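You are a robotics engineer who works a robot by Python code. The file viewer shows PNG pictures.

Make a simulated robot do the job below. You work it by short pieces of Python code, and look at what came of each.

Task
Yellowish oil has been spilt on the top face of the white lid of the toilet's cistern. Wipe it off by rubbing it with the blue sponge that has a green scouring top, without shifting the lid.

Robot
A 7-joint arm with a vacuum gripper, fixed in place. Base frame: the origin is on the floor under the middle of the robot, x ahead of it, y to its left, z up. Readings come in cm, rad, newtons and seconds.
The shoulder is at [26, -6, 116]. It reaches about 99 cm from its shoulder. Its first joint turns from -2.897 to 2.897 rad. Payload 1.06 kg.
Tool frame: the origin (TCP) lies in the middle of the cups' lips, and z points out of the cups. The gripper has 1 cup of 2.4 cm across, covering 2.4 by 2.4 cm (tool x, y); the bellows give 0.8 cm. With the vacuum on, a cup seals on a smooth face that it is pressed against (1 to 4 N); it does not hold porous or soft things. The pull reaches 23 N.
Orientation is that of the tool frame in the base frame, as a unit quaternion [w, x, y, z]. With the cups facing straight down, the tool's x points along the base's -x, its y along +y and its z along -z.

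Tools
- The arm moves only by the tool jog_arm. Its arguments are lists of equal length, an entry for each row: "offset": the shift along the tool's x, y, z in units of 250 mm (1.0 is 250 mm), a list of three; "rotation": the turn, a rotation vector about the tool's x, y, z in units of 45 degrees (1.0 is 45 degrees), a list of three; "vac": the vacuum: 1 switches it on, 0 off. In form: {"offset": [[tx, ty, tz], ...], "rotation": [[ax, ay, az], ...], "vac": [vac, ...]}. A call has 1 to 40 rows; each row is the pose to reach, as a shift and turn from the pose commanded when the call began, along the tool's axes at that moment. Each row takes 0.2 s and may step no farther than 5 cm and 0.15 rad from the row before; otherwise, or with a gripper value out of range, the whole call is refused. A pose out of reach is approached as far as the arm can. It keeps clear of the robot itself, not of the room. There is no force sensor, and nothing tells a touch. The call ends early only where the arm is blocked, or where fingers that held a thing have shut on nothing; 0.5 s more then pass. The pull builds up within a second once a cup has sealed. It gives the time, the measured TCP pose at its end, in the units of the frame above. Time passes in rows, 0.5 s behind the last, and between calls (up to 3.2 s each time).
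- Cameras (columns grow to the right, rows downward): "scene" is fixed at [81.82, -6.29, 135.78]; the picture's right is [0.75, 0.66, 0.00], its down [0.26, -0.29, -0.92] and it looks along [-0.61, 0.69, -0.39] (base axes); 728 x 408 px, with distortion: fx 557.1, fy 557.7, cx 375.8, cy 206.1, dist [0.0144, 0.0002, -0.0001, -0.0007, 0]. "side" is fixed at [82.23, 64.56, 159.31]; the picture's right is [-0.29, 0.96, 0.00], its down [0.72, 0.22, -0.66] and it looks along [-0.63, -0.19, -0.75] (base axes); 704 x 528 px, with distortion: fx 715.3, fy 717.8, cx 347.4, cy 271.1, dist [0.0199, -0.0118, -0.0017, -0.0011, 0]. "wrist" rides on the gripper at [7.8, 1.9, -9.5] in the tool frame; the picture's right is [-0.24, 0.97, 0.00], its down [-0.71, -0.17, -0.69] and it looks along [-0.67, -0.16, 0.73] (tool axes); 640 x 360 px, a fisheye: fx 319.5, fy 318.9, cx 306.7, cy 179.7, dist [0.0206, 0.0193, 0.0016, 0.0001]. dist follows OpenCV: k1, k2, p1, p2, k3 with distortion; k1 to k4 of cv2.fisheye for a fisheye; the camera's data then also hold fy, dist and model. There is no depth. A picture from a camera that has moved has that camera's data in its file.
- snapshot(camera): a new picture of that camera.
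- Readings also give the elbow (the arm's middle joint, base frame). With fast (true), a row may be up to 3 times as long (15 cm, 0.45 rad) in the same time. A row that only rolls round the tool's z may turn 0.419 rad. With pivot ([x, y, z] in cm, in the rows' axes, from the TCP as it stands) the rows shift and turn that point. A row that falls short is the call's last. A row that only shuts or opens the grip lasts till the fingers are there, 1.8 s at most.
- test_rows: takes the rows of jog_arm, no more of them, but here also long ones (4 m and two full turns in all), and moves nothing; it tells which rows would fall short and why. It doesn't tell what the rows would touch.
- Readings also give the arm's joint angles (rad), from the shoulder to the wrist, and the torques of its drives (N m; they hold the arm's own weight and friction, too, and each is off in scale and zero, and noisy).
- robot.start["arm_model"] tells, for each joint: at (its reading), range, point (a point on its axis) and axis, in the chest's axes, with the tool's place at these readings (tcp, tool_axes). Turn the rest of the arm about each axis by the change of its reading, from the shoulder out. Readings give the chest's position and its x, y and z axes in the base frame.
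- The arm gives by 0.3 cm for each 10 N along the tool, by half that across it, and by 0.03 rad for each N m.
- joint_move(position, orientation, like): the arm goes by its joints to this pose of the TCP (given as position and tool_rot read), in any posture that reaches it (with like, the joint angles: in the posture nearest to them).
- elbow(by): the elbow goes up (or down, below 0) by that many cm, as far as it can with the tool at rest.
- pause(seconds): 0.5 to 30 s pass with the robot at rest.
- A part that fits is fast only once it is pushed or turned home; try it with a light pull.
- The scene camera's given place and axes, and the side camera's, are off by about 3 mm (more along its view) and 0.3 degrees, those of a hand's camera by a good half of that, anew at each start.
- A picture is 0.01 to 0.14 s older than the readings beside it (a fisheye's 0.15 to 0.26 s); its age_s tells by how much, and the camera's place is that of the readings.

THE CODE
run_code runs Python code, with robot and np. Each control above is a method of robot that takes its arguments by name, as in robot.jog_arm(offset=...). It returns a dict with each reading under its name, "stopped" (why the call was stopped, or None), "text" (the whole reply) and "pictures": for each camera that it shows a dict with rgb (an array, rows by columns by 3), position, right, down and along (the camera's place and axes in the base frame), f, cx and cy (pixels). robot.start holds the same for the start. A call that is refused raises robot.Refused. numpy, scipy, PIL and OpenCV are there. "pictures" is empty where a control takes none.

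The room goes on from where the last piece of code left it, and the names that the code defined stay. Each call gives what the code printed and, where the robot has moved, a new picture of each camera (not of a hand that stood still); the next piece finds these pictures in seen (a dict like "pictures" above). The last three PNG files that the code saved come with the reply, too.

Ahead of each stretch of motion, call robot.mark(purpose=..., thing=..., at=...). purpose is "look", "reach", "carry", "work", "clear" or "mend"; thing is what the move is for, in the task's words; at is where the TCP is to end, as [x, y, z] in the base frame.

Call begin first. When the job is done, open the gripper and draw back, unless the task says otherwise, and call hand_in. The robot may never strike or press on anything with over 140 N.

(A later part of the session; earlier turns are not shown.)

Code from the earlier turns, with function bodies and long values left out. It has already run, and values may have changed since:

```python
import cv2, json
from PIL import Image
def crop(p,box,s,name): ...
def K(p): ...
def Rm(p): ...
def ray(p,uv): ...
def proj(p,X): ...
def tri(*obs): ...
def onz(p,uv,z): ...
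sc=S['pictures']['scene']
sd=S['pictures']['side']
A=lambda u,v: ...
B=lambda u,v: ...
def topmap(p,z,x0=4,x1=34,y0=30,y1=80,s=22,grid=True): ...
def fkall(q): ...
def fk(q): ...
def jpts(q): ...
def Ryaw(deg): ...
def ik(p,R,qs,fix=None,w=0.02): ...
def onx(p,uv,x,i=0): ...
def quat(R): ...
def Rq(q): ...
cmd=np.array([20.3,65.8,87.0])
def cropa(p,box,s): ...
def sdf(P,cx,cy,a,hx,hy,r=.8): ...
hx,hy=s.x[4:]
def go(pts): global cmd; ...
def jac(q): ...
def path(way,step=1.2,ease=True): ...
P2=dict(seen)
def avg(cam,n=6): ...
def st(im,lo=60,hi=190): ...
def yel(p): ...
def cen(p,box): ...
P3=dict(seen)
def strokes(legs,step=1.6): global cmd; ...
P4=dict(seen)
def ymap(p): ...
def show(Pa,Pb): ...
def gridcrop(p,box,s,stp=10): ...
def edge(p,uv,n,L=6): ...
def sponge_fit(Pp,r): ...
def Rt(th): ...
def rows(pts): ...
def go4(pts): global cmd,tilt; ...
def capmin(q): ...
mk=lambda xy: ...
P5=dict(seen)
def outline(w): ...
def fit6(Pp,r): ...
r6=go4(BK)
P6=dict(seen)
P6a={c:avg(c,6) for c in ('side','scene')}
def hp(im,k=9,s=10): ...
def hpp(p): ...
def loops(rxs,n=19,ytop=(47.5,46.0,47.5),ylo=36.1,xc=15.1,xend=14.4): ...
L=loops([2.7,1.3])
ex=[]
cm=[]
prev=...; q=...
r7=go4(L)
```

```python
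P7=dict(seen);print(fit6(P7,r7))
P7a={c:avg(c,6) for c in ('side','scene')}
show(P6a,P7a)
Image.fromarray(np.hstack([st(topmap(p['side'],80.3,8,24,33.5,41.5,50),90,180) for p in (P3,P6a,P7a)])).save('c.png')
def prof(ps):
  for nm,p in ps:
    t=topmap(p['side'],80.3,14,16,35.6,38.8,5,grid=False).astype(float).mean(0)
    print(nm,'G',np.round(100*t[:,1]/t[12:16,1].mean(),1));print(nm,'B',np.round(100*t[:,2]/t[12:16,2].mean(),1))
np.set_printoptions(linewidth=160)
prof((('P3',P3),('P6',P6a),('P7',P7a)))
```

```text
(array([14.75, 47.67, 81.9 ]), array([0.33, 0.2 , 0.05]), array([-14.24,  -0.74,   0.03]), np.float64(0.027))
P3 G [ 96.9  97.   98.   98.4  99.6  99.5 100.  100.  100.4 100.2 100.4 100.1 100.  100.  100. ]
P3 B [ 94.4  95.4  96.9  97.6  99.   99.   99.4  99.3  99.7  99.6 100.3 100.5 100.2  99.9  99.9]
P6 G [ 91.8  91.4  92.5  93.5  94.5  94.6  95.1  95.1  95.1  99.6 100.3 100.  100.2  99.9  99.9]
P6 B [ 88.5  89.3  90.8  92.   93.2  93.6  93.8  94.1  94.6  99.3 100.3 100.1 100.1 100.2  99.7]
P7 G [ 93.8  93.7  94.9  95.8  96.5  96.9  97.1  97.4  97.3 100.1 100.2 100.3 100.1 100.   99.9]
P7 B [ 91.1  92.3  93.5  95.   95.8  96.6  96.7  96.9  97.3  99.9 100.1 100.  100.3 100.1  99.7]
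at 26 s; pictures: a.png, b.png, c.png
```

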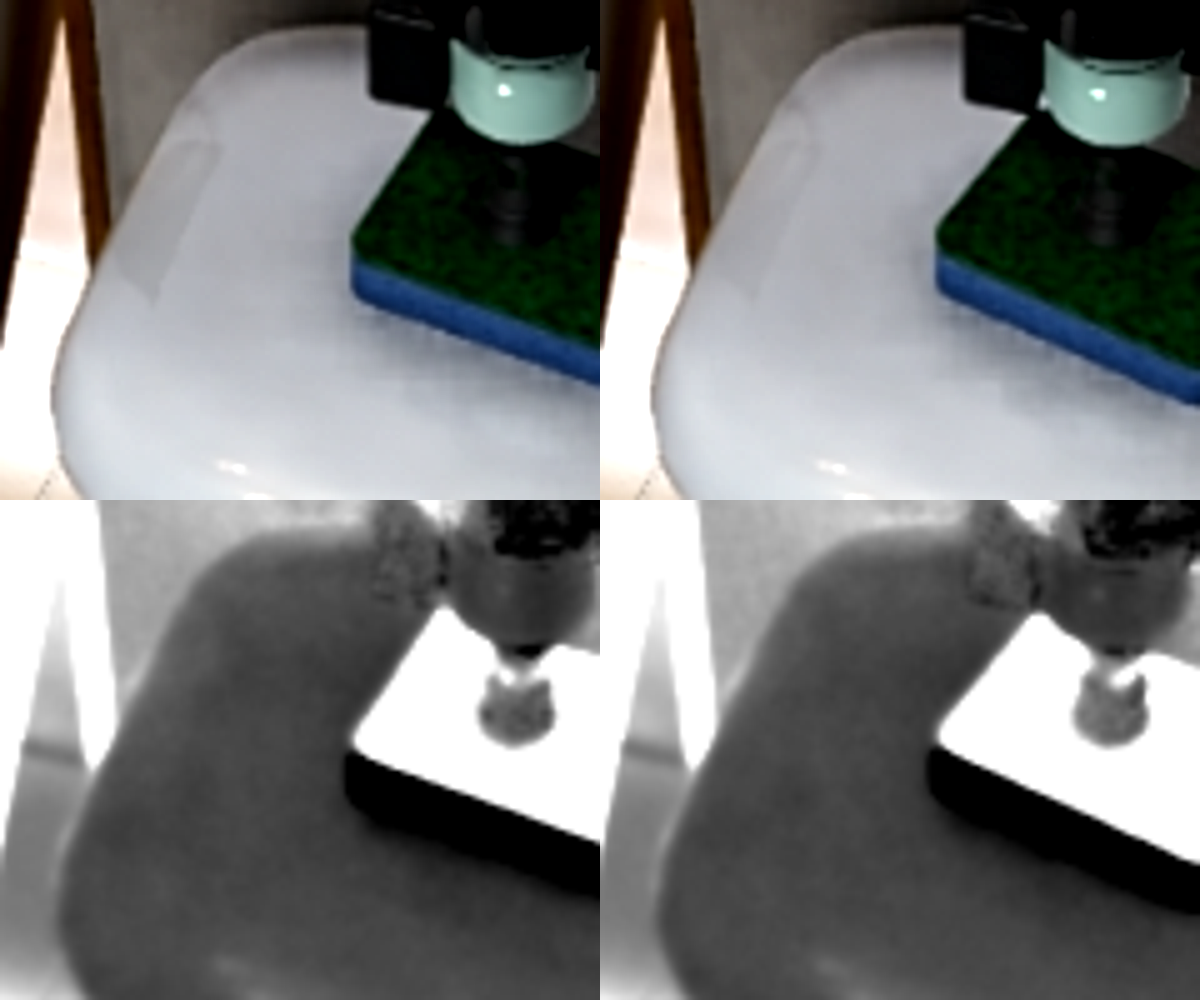

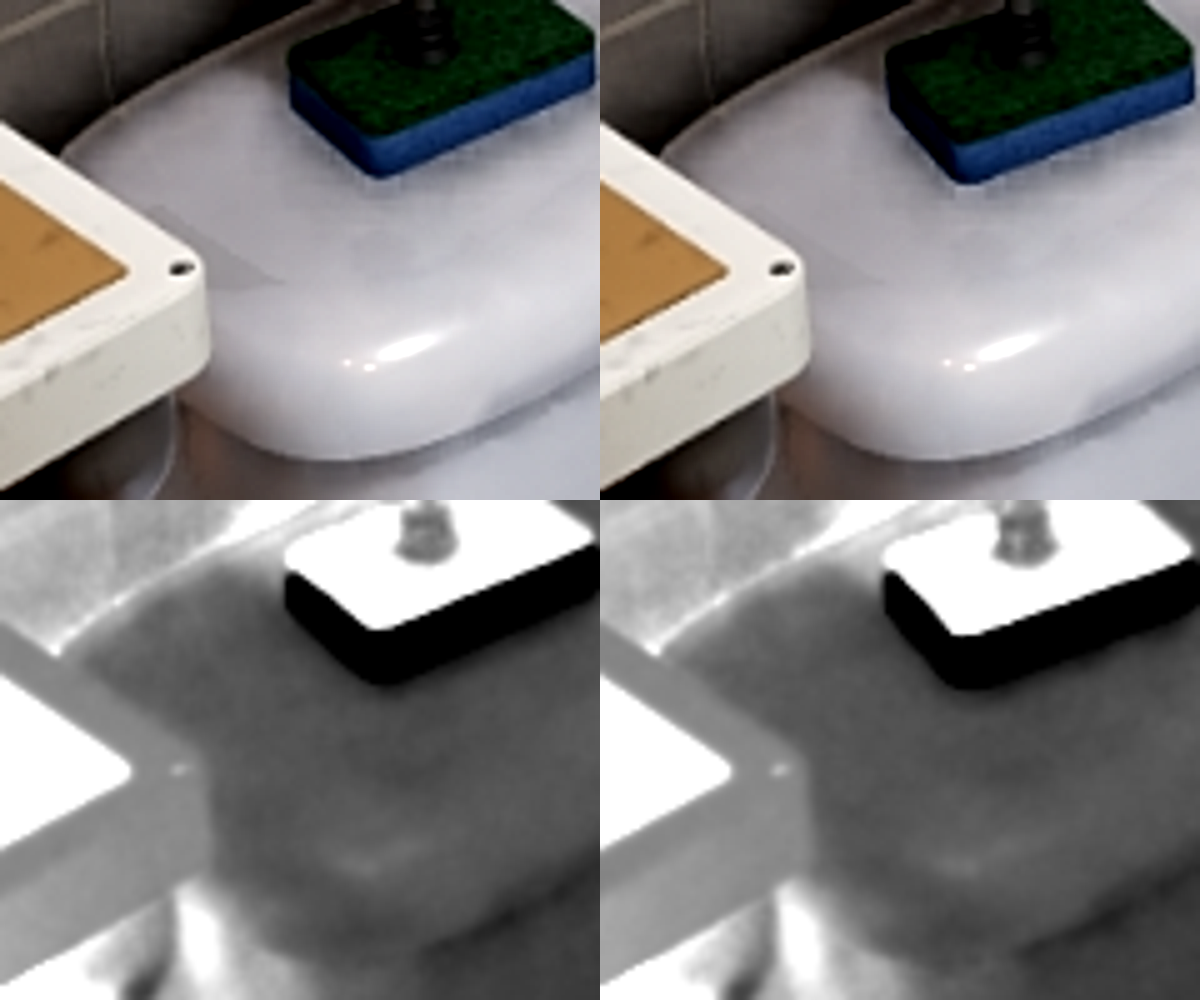

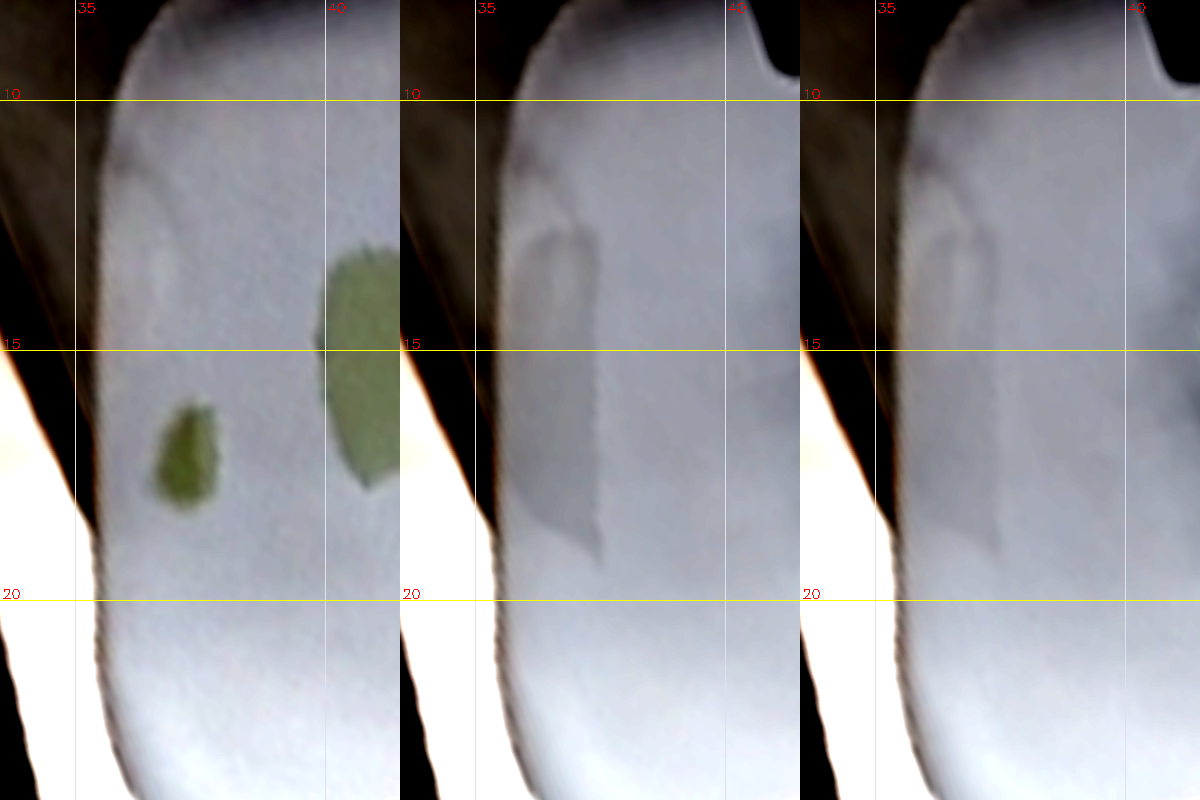

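```python
r=robot.pause(seconds=3);print(r['clock'])
P8a={c:avg(c,8) for c in ('side','scene')}
prof((('P3',P3),('P7',P7a),('P8',P8a)))
```

```text
29.4
P3 G [ 96.9  97.   98.   98.4  99.6  99.5 100.  100.  100.4 100.2 100.4 100.1 100.  100.  100. ]
P3 B [ 94.4  95.4  96.9  97.6  99.   99.   99.4  99.3  99.7  99.6 100.3 100.5 100.2  99.9  99.9]
P7 G [ 93.8  93.7  94.9  95.8  96.5  96.9  97.1  97.4  97.3 100.1 100.2 100.3 100.1 100.   99.9]
P7 B [ 91.1  92.3  93.5  95.   95.8  96.6  96.7  96.9  97.3  99.9 100.1 100.  100.3 100.1  99.7]
P8 G [ 94.9  94.4  95.8  96.7  97.3  98.   98.   98.1  98.5 100.  100.  100.  100.1 100.  100. ]
P8 B [ 91.7  93.   94.3  95.6  96.7  97.2  97.4  97.9  98.3  99.6  99.9 100.  100.2 100.1  99.7]
at 29 s; pictures: scene, wrist, side
```

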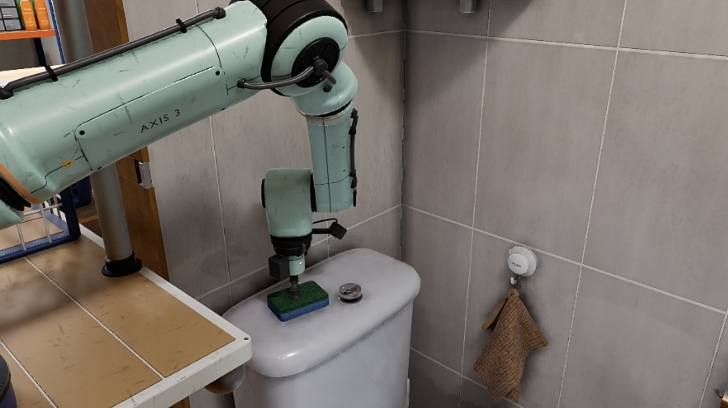

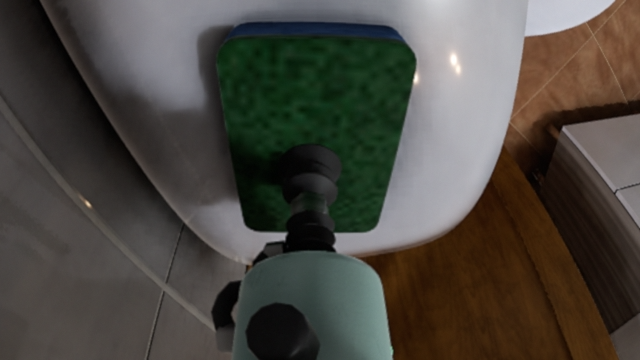

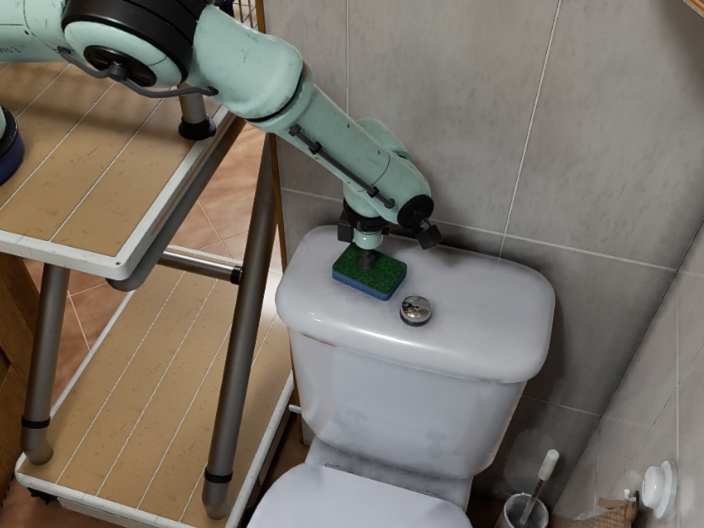

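```python
pp=path([(12.5,49.5,81.82),(11.7,53,81.85),(11.7,58,81.85),(12.4,62,81.85),(15,65.3,81.88),(19.55,66.25,81.97)],1.9)
gap=[round(float(sdf(np.array([[19.6,56.0]]),p[0]+.3,p[1],-.25,hx,hy)[0]-2.2),1) for p in pp];print(gap);assert min(gap)>1
robot.mark(purpose='carry',thing='blue sponge with green scouring top',at=[19.55,66.25,81.97])
r9=go(pp)
```

```text
[2.3, 1.8, 1.3, 1.3, 1.7, 2.1, 2.6, 2.7, 2.7, 2.7, 2.7, 2.6, 2.9, 3.1]
None
clock: 32.7
position: [19.62, 66.44, 81.91]
tool_rot: [-0.001, 0.706, 0.708, -0.001]
joint angles: [-1.367, 1.466, 0.602, 0.759, 2.442, -1.061, 0.257]
joint torques: [1.68, -42.28, 3.31, -7.91, 0.35, -0.01, 0.02]
elbow: [32.43, 35.05, 117.19]
joints allow a turn about the tool's z of: [2.793, -3.316]
chest position: [26.07, 0.09, 115.96]
chest axes: [[1.0, 0.0001, -0.0007], [-0.0001, 1.0, -0.0012], [0.0007, 0.0012, 1.0]]
at 33 s; pictures: scene, wrist, side
```

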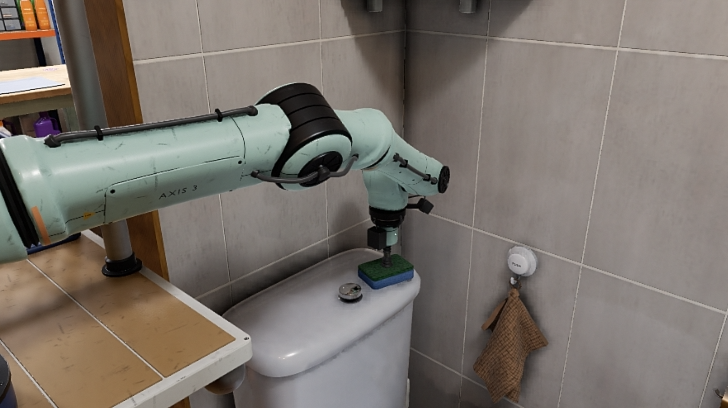

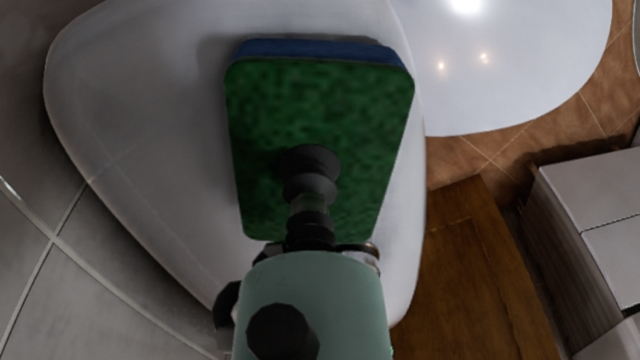

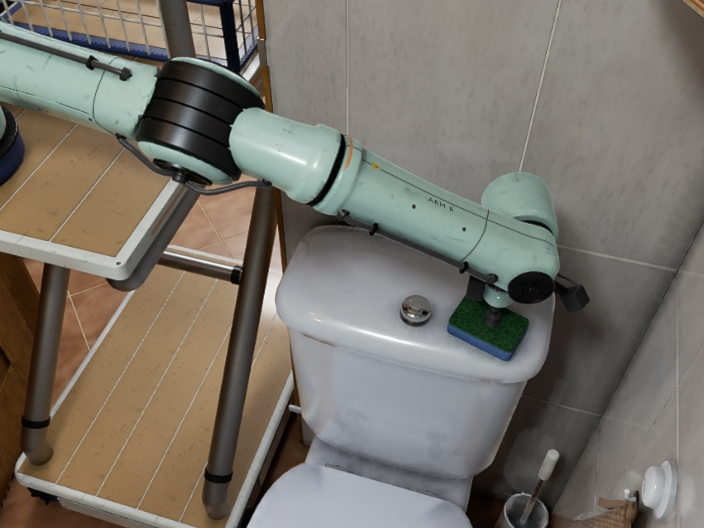

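```python
print(fit6(dict(seen),r9))
robot.mark(purpose='clear',thing='blue sponge with green scouring top',at=[27,62,99])
r10=go([(19.55,66.25,82.9),(19.55,66.25,85),(20.3,65.9,88.5),(22.2,64.8,92.3),(24.5,63.4,95.7),(26.3,62.4,98.1),(27,62,99)])
F={c:avg(c,6) for c in ('side','scene')}
prof((('P3',P3),('F',F)))
Image.fromarray(np.vstack([cropa(p,(265,210,565,400),3) for p in (sd,F['side'])])).save('a.png')
Image.fromarray(np.vstack([cropa(ymap(F['side']),(265,210,565,400),3),cropa(ymap(F['scene']),(205,230,430,390),4)])).save('b.png')
for uv,n in (((276,296),(-1,0)),((554,300),(1,0)),((549,345),(1,.2)),((290,262),(-1,-.5))):
    print(edge(sd,uv,n,4),edge(F['side'],uv,n,4))
for uv,n in (((420,282),(1,0)),((370,249),(.3,-1))):
    print(edge(sc,uv,n,4),edge(F['scene'],uv,n,4))
```

```text
(array([19.66, 65.9 , 81.96]), array([ 0.04, -0.54,  0.05]), array([-16.43,  -1.64,   0.17]), np.float64(0.044))
None
clock: 35.1
position: [27.15, 62.01, 98.98]
tool_rot: [-0.002, 0.706, 0.708, -0.002]
joint angles: [-1.121, 1.112, 0.723, 1.131, 2.431, -1.138, 0.267]
joint torques: [-0.46, -41.15, 6.07, -8.27, 0.65, -0.14, 0.01]
elbow: [39.97, 30.01, 131.79]
joints allow a turn about the tool's z of: [2.967, -3.316]
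chest position: [26.09, 0.08, 115.95]
chest axes: [[1.0, -0.0001, -0.0009], [0.0001, 1.0, -0.0011], [0.0009, 0.0011, 1.0]]
P3 G [ 96.9  97.   98.   98.4  99.6  99.5 100.  100.  100.4 100.2 100.4 100.1 100.  100.  100. ]
P3 B [ 94.4  95.4  96.9  97.6  99.   99.   99.4  99.3  99.7  99.6 100.3 100.5 100.2  99.9  99.9]
F G [ 92.4  92.9  93.7  94.7  96.3  97.6  97.8  98.7  99.6 100.4 100.5 100.4 100.3 100.1  99.6]
F B [ 89.5  90.8  92.2  93.6  95.7  96.8  97.6  98.8  99.3 100.5 100.3 100.3 100.3 100.   99.7]
[277. 296.] [277. 296.]
[554.6 300. ] [554.6 300. ]
[548.71 344.94] [548.71 344.94]
[286.42 260.21] [286.51 260.26]
[419.8 282. ] [419.9 282. ]
[370.09 248.71] [370.11 248.62]
at 35 s; pictures: scene, wrist, side, a.png, b.png
```

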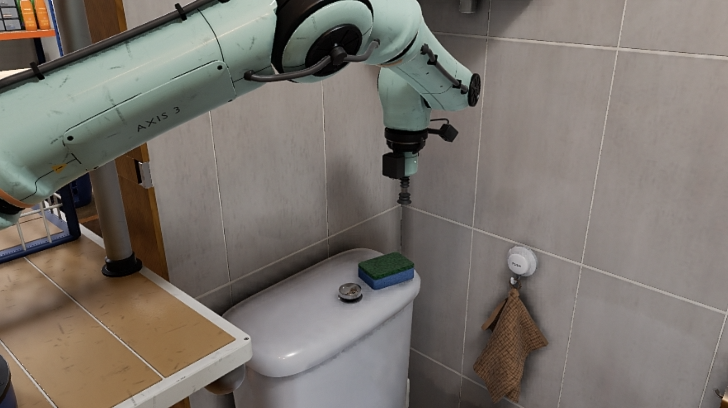

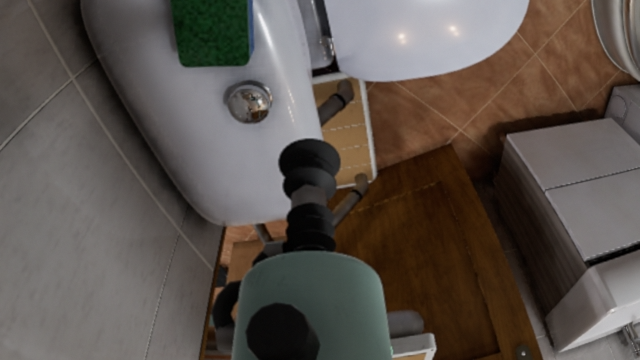

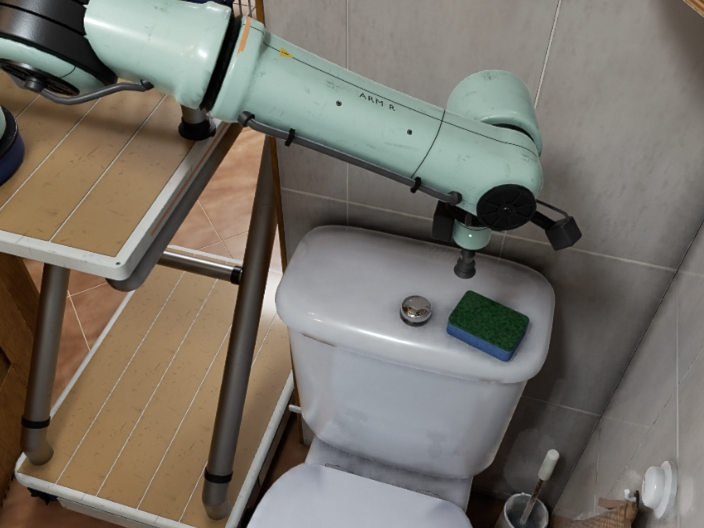

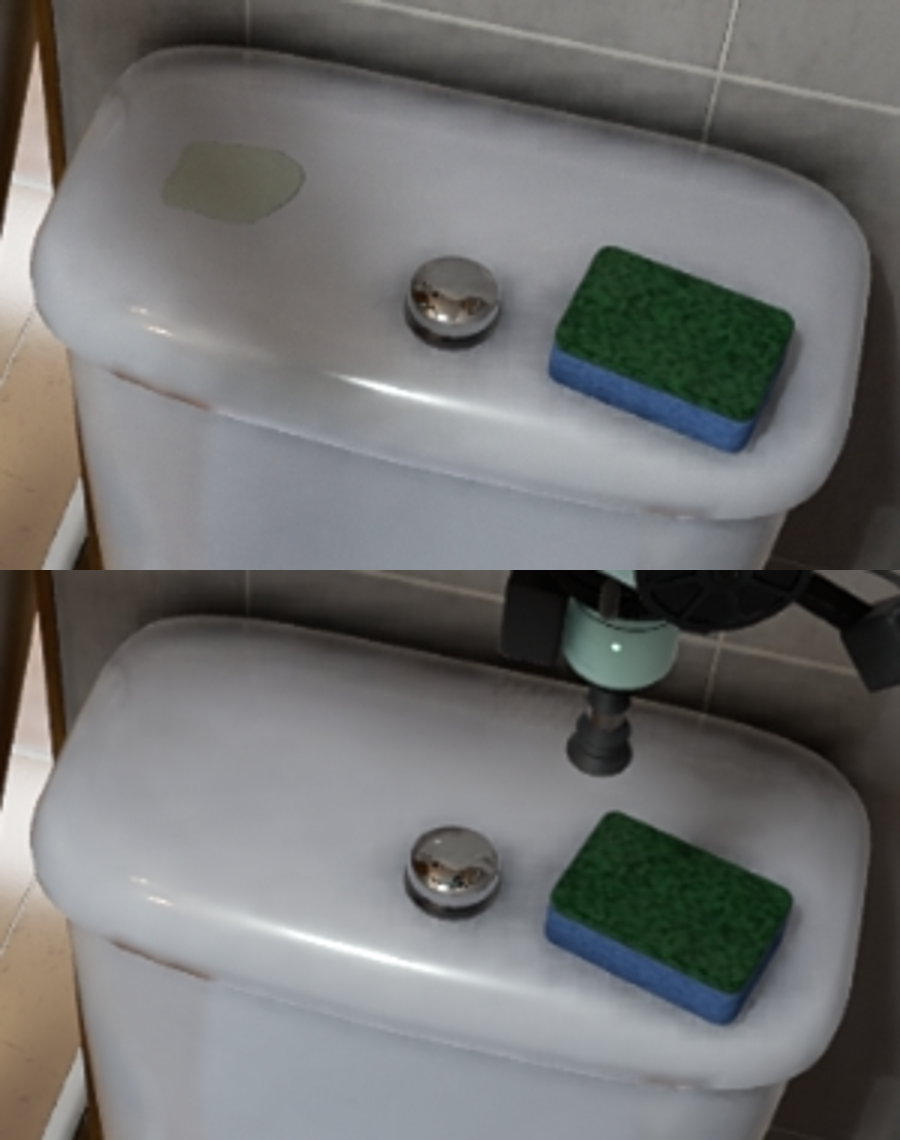

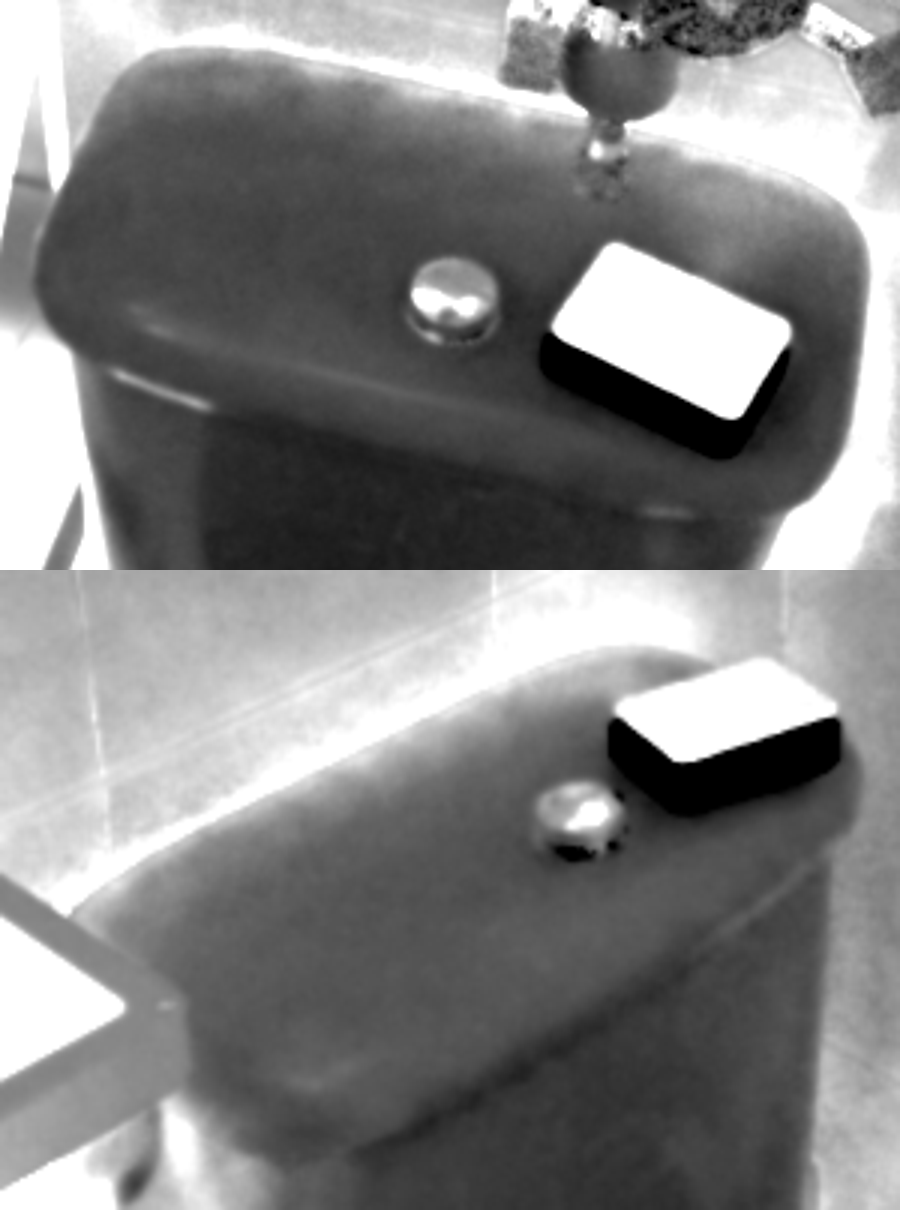

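Request:
hand_in()

```text
Handed in.
```

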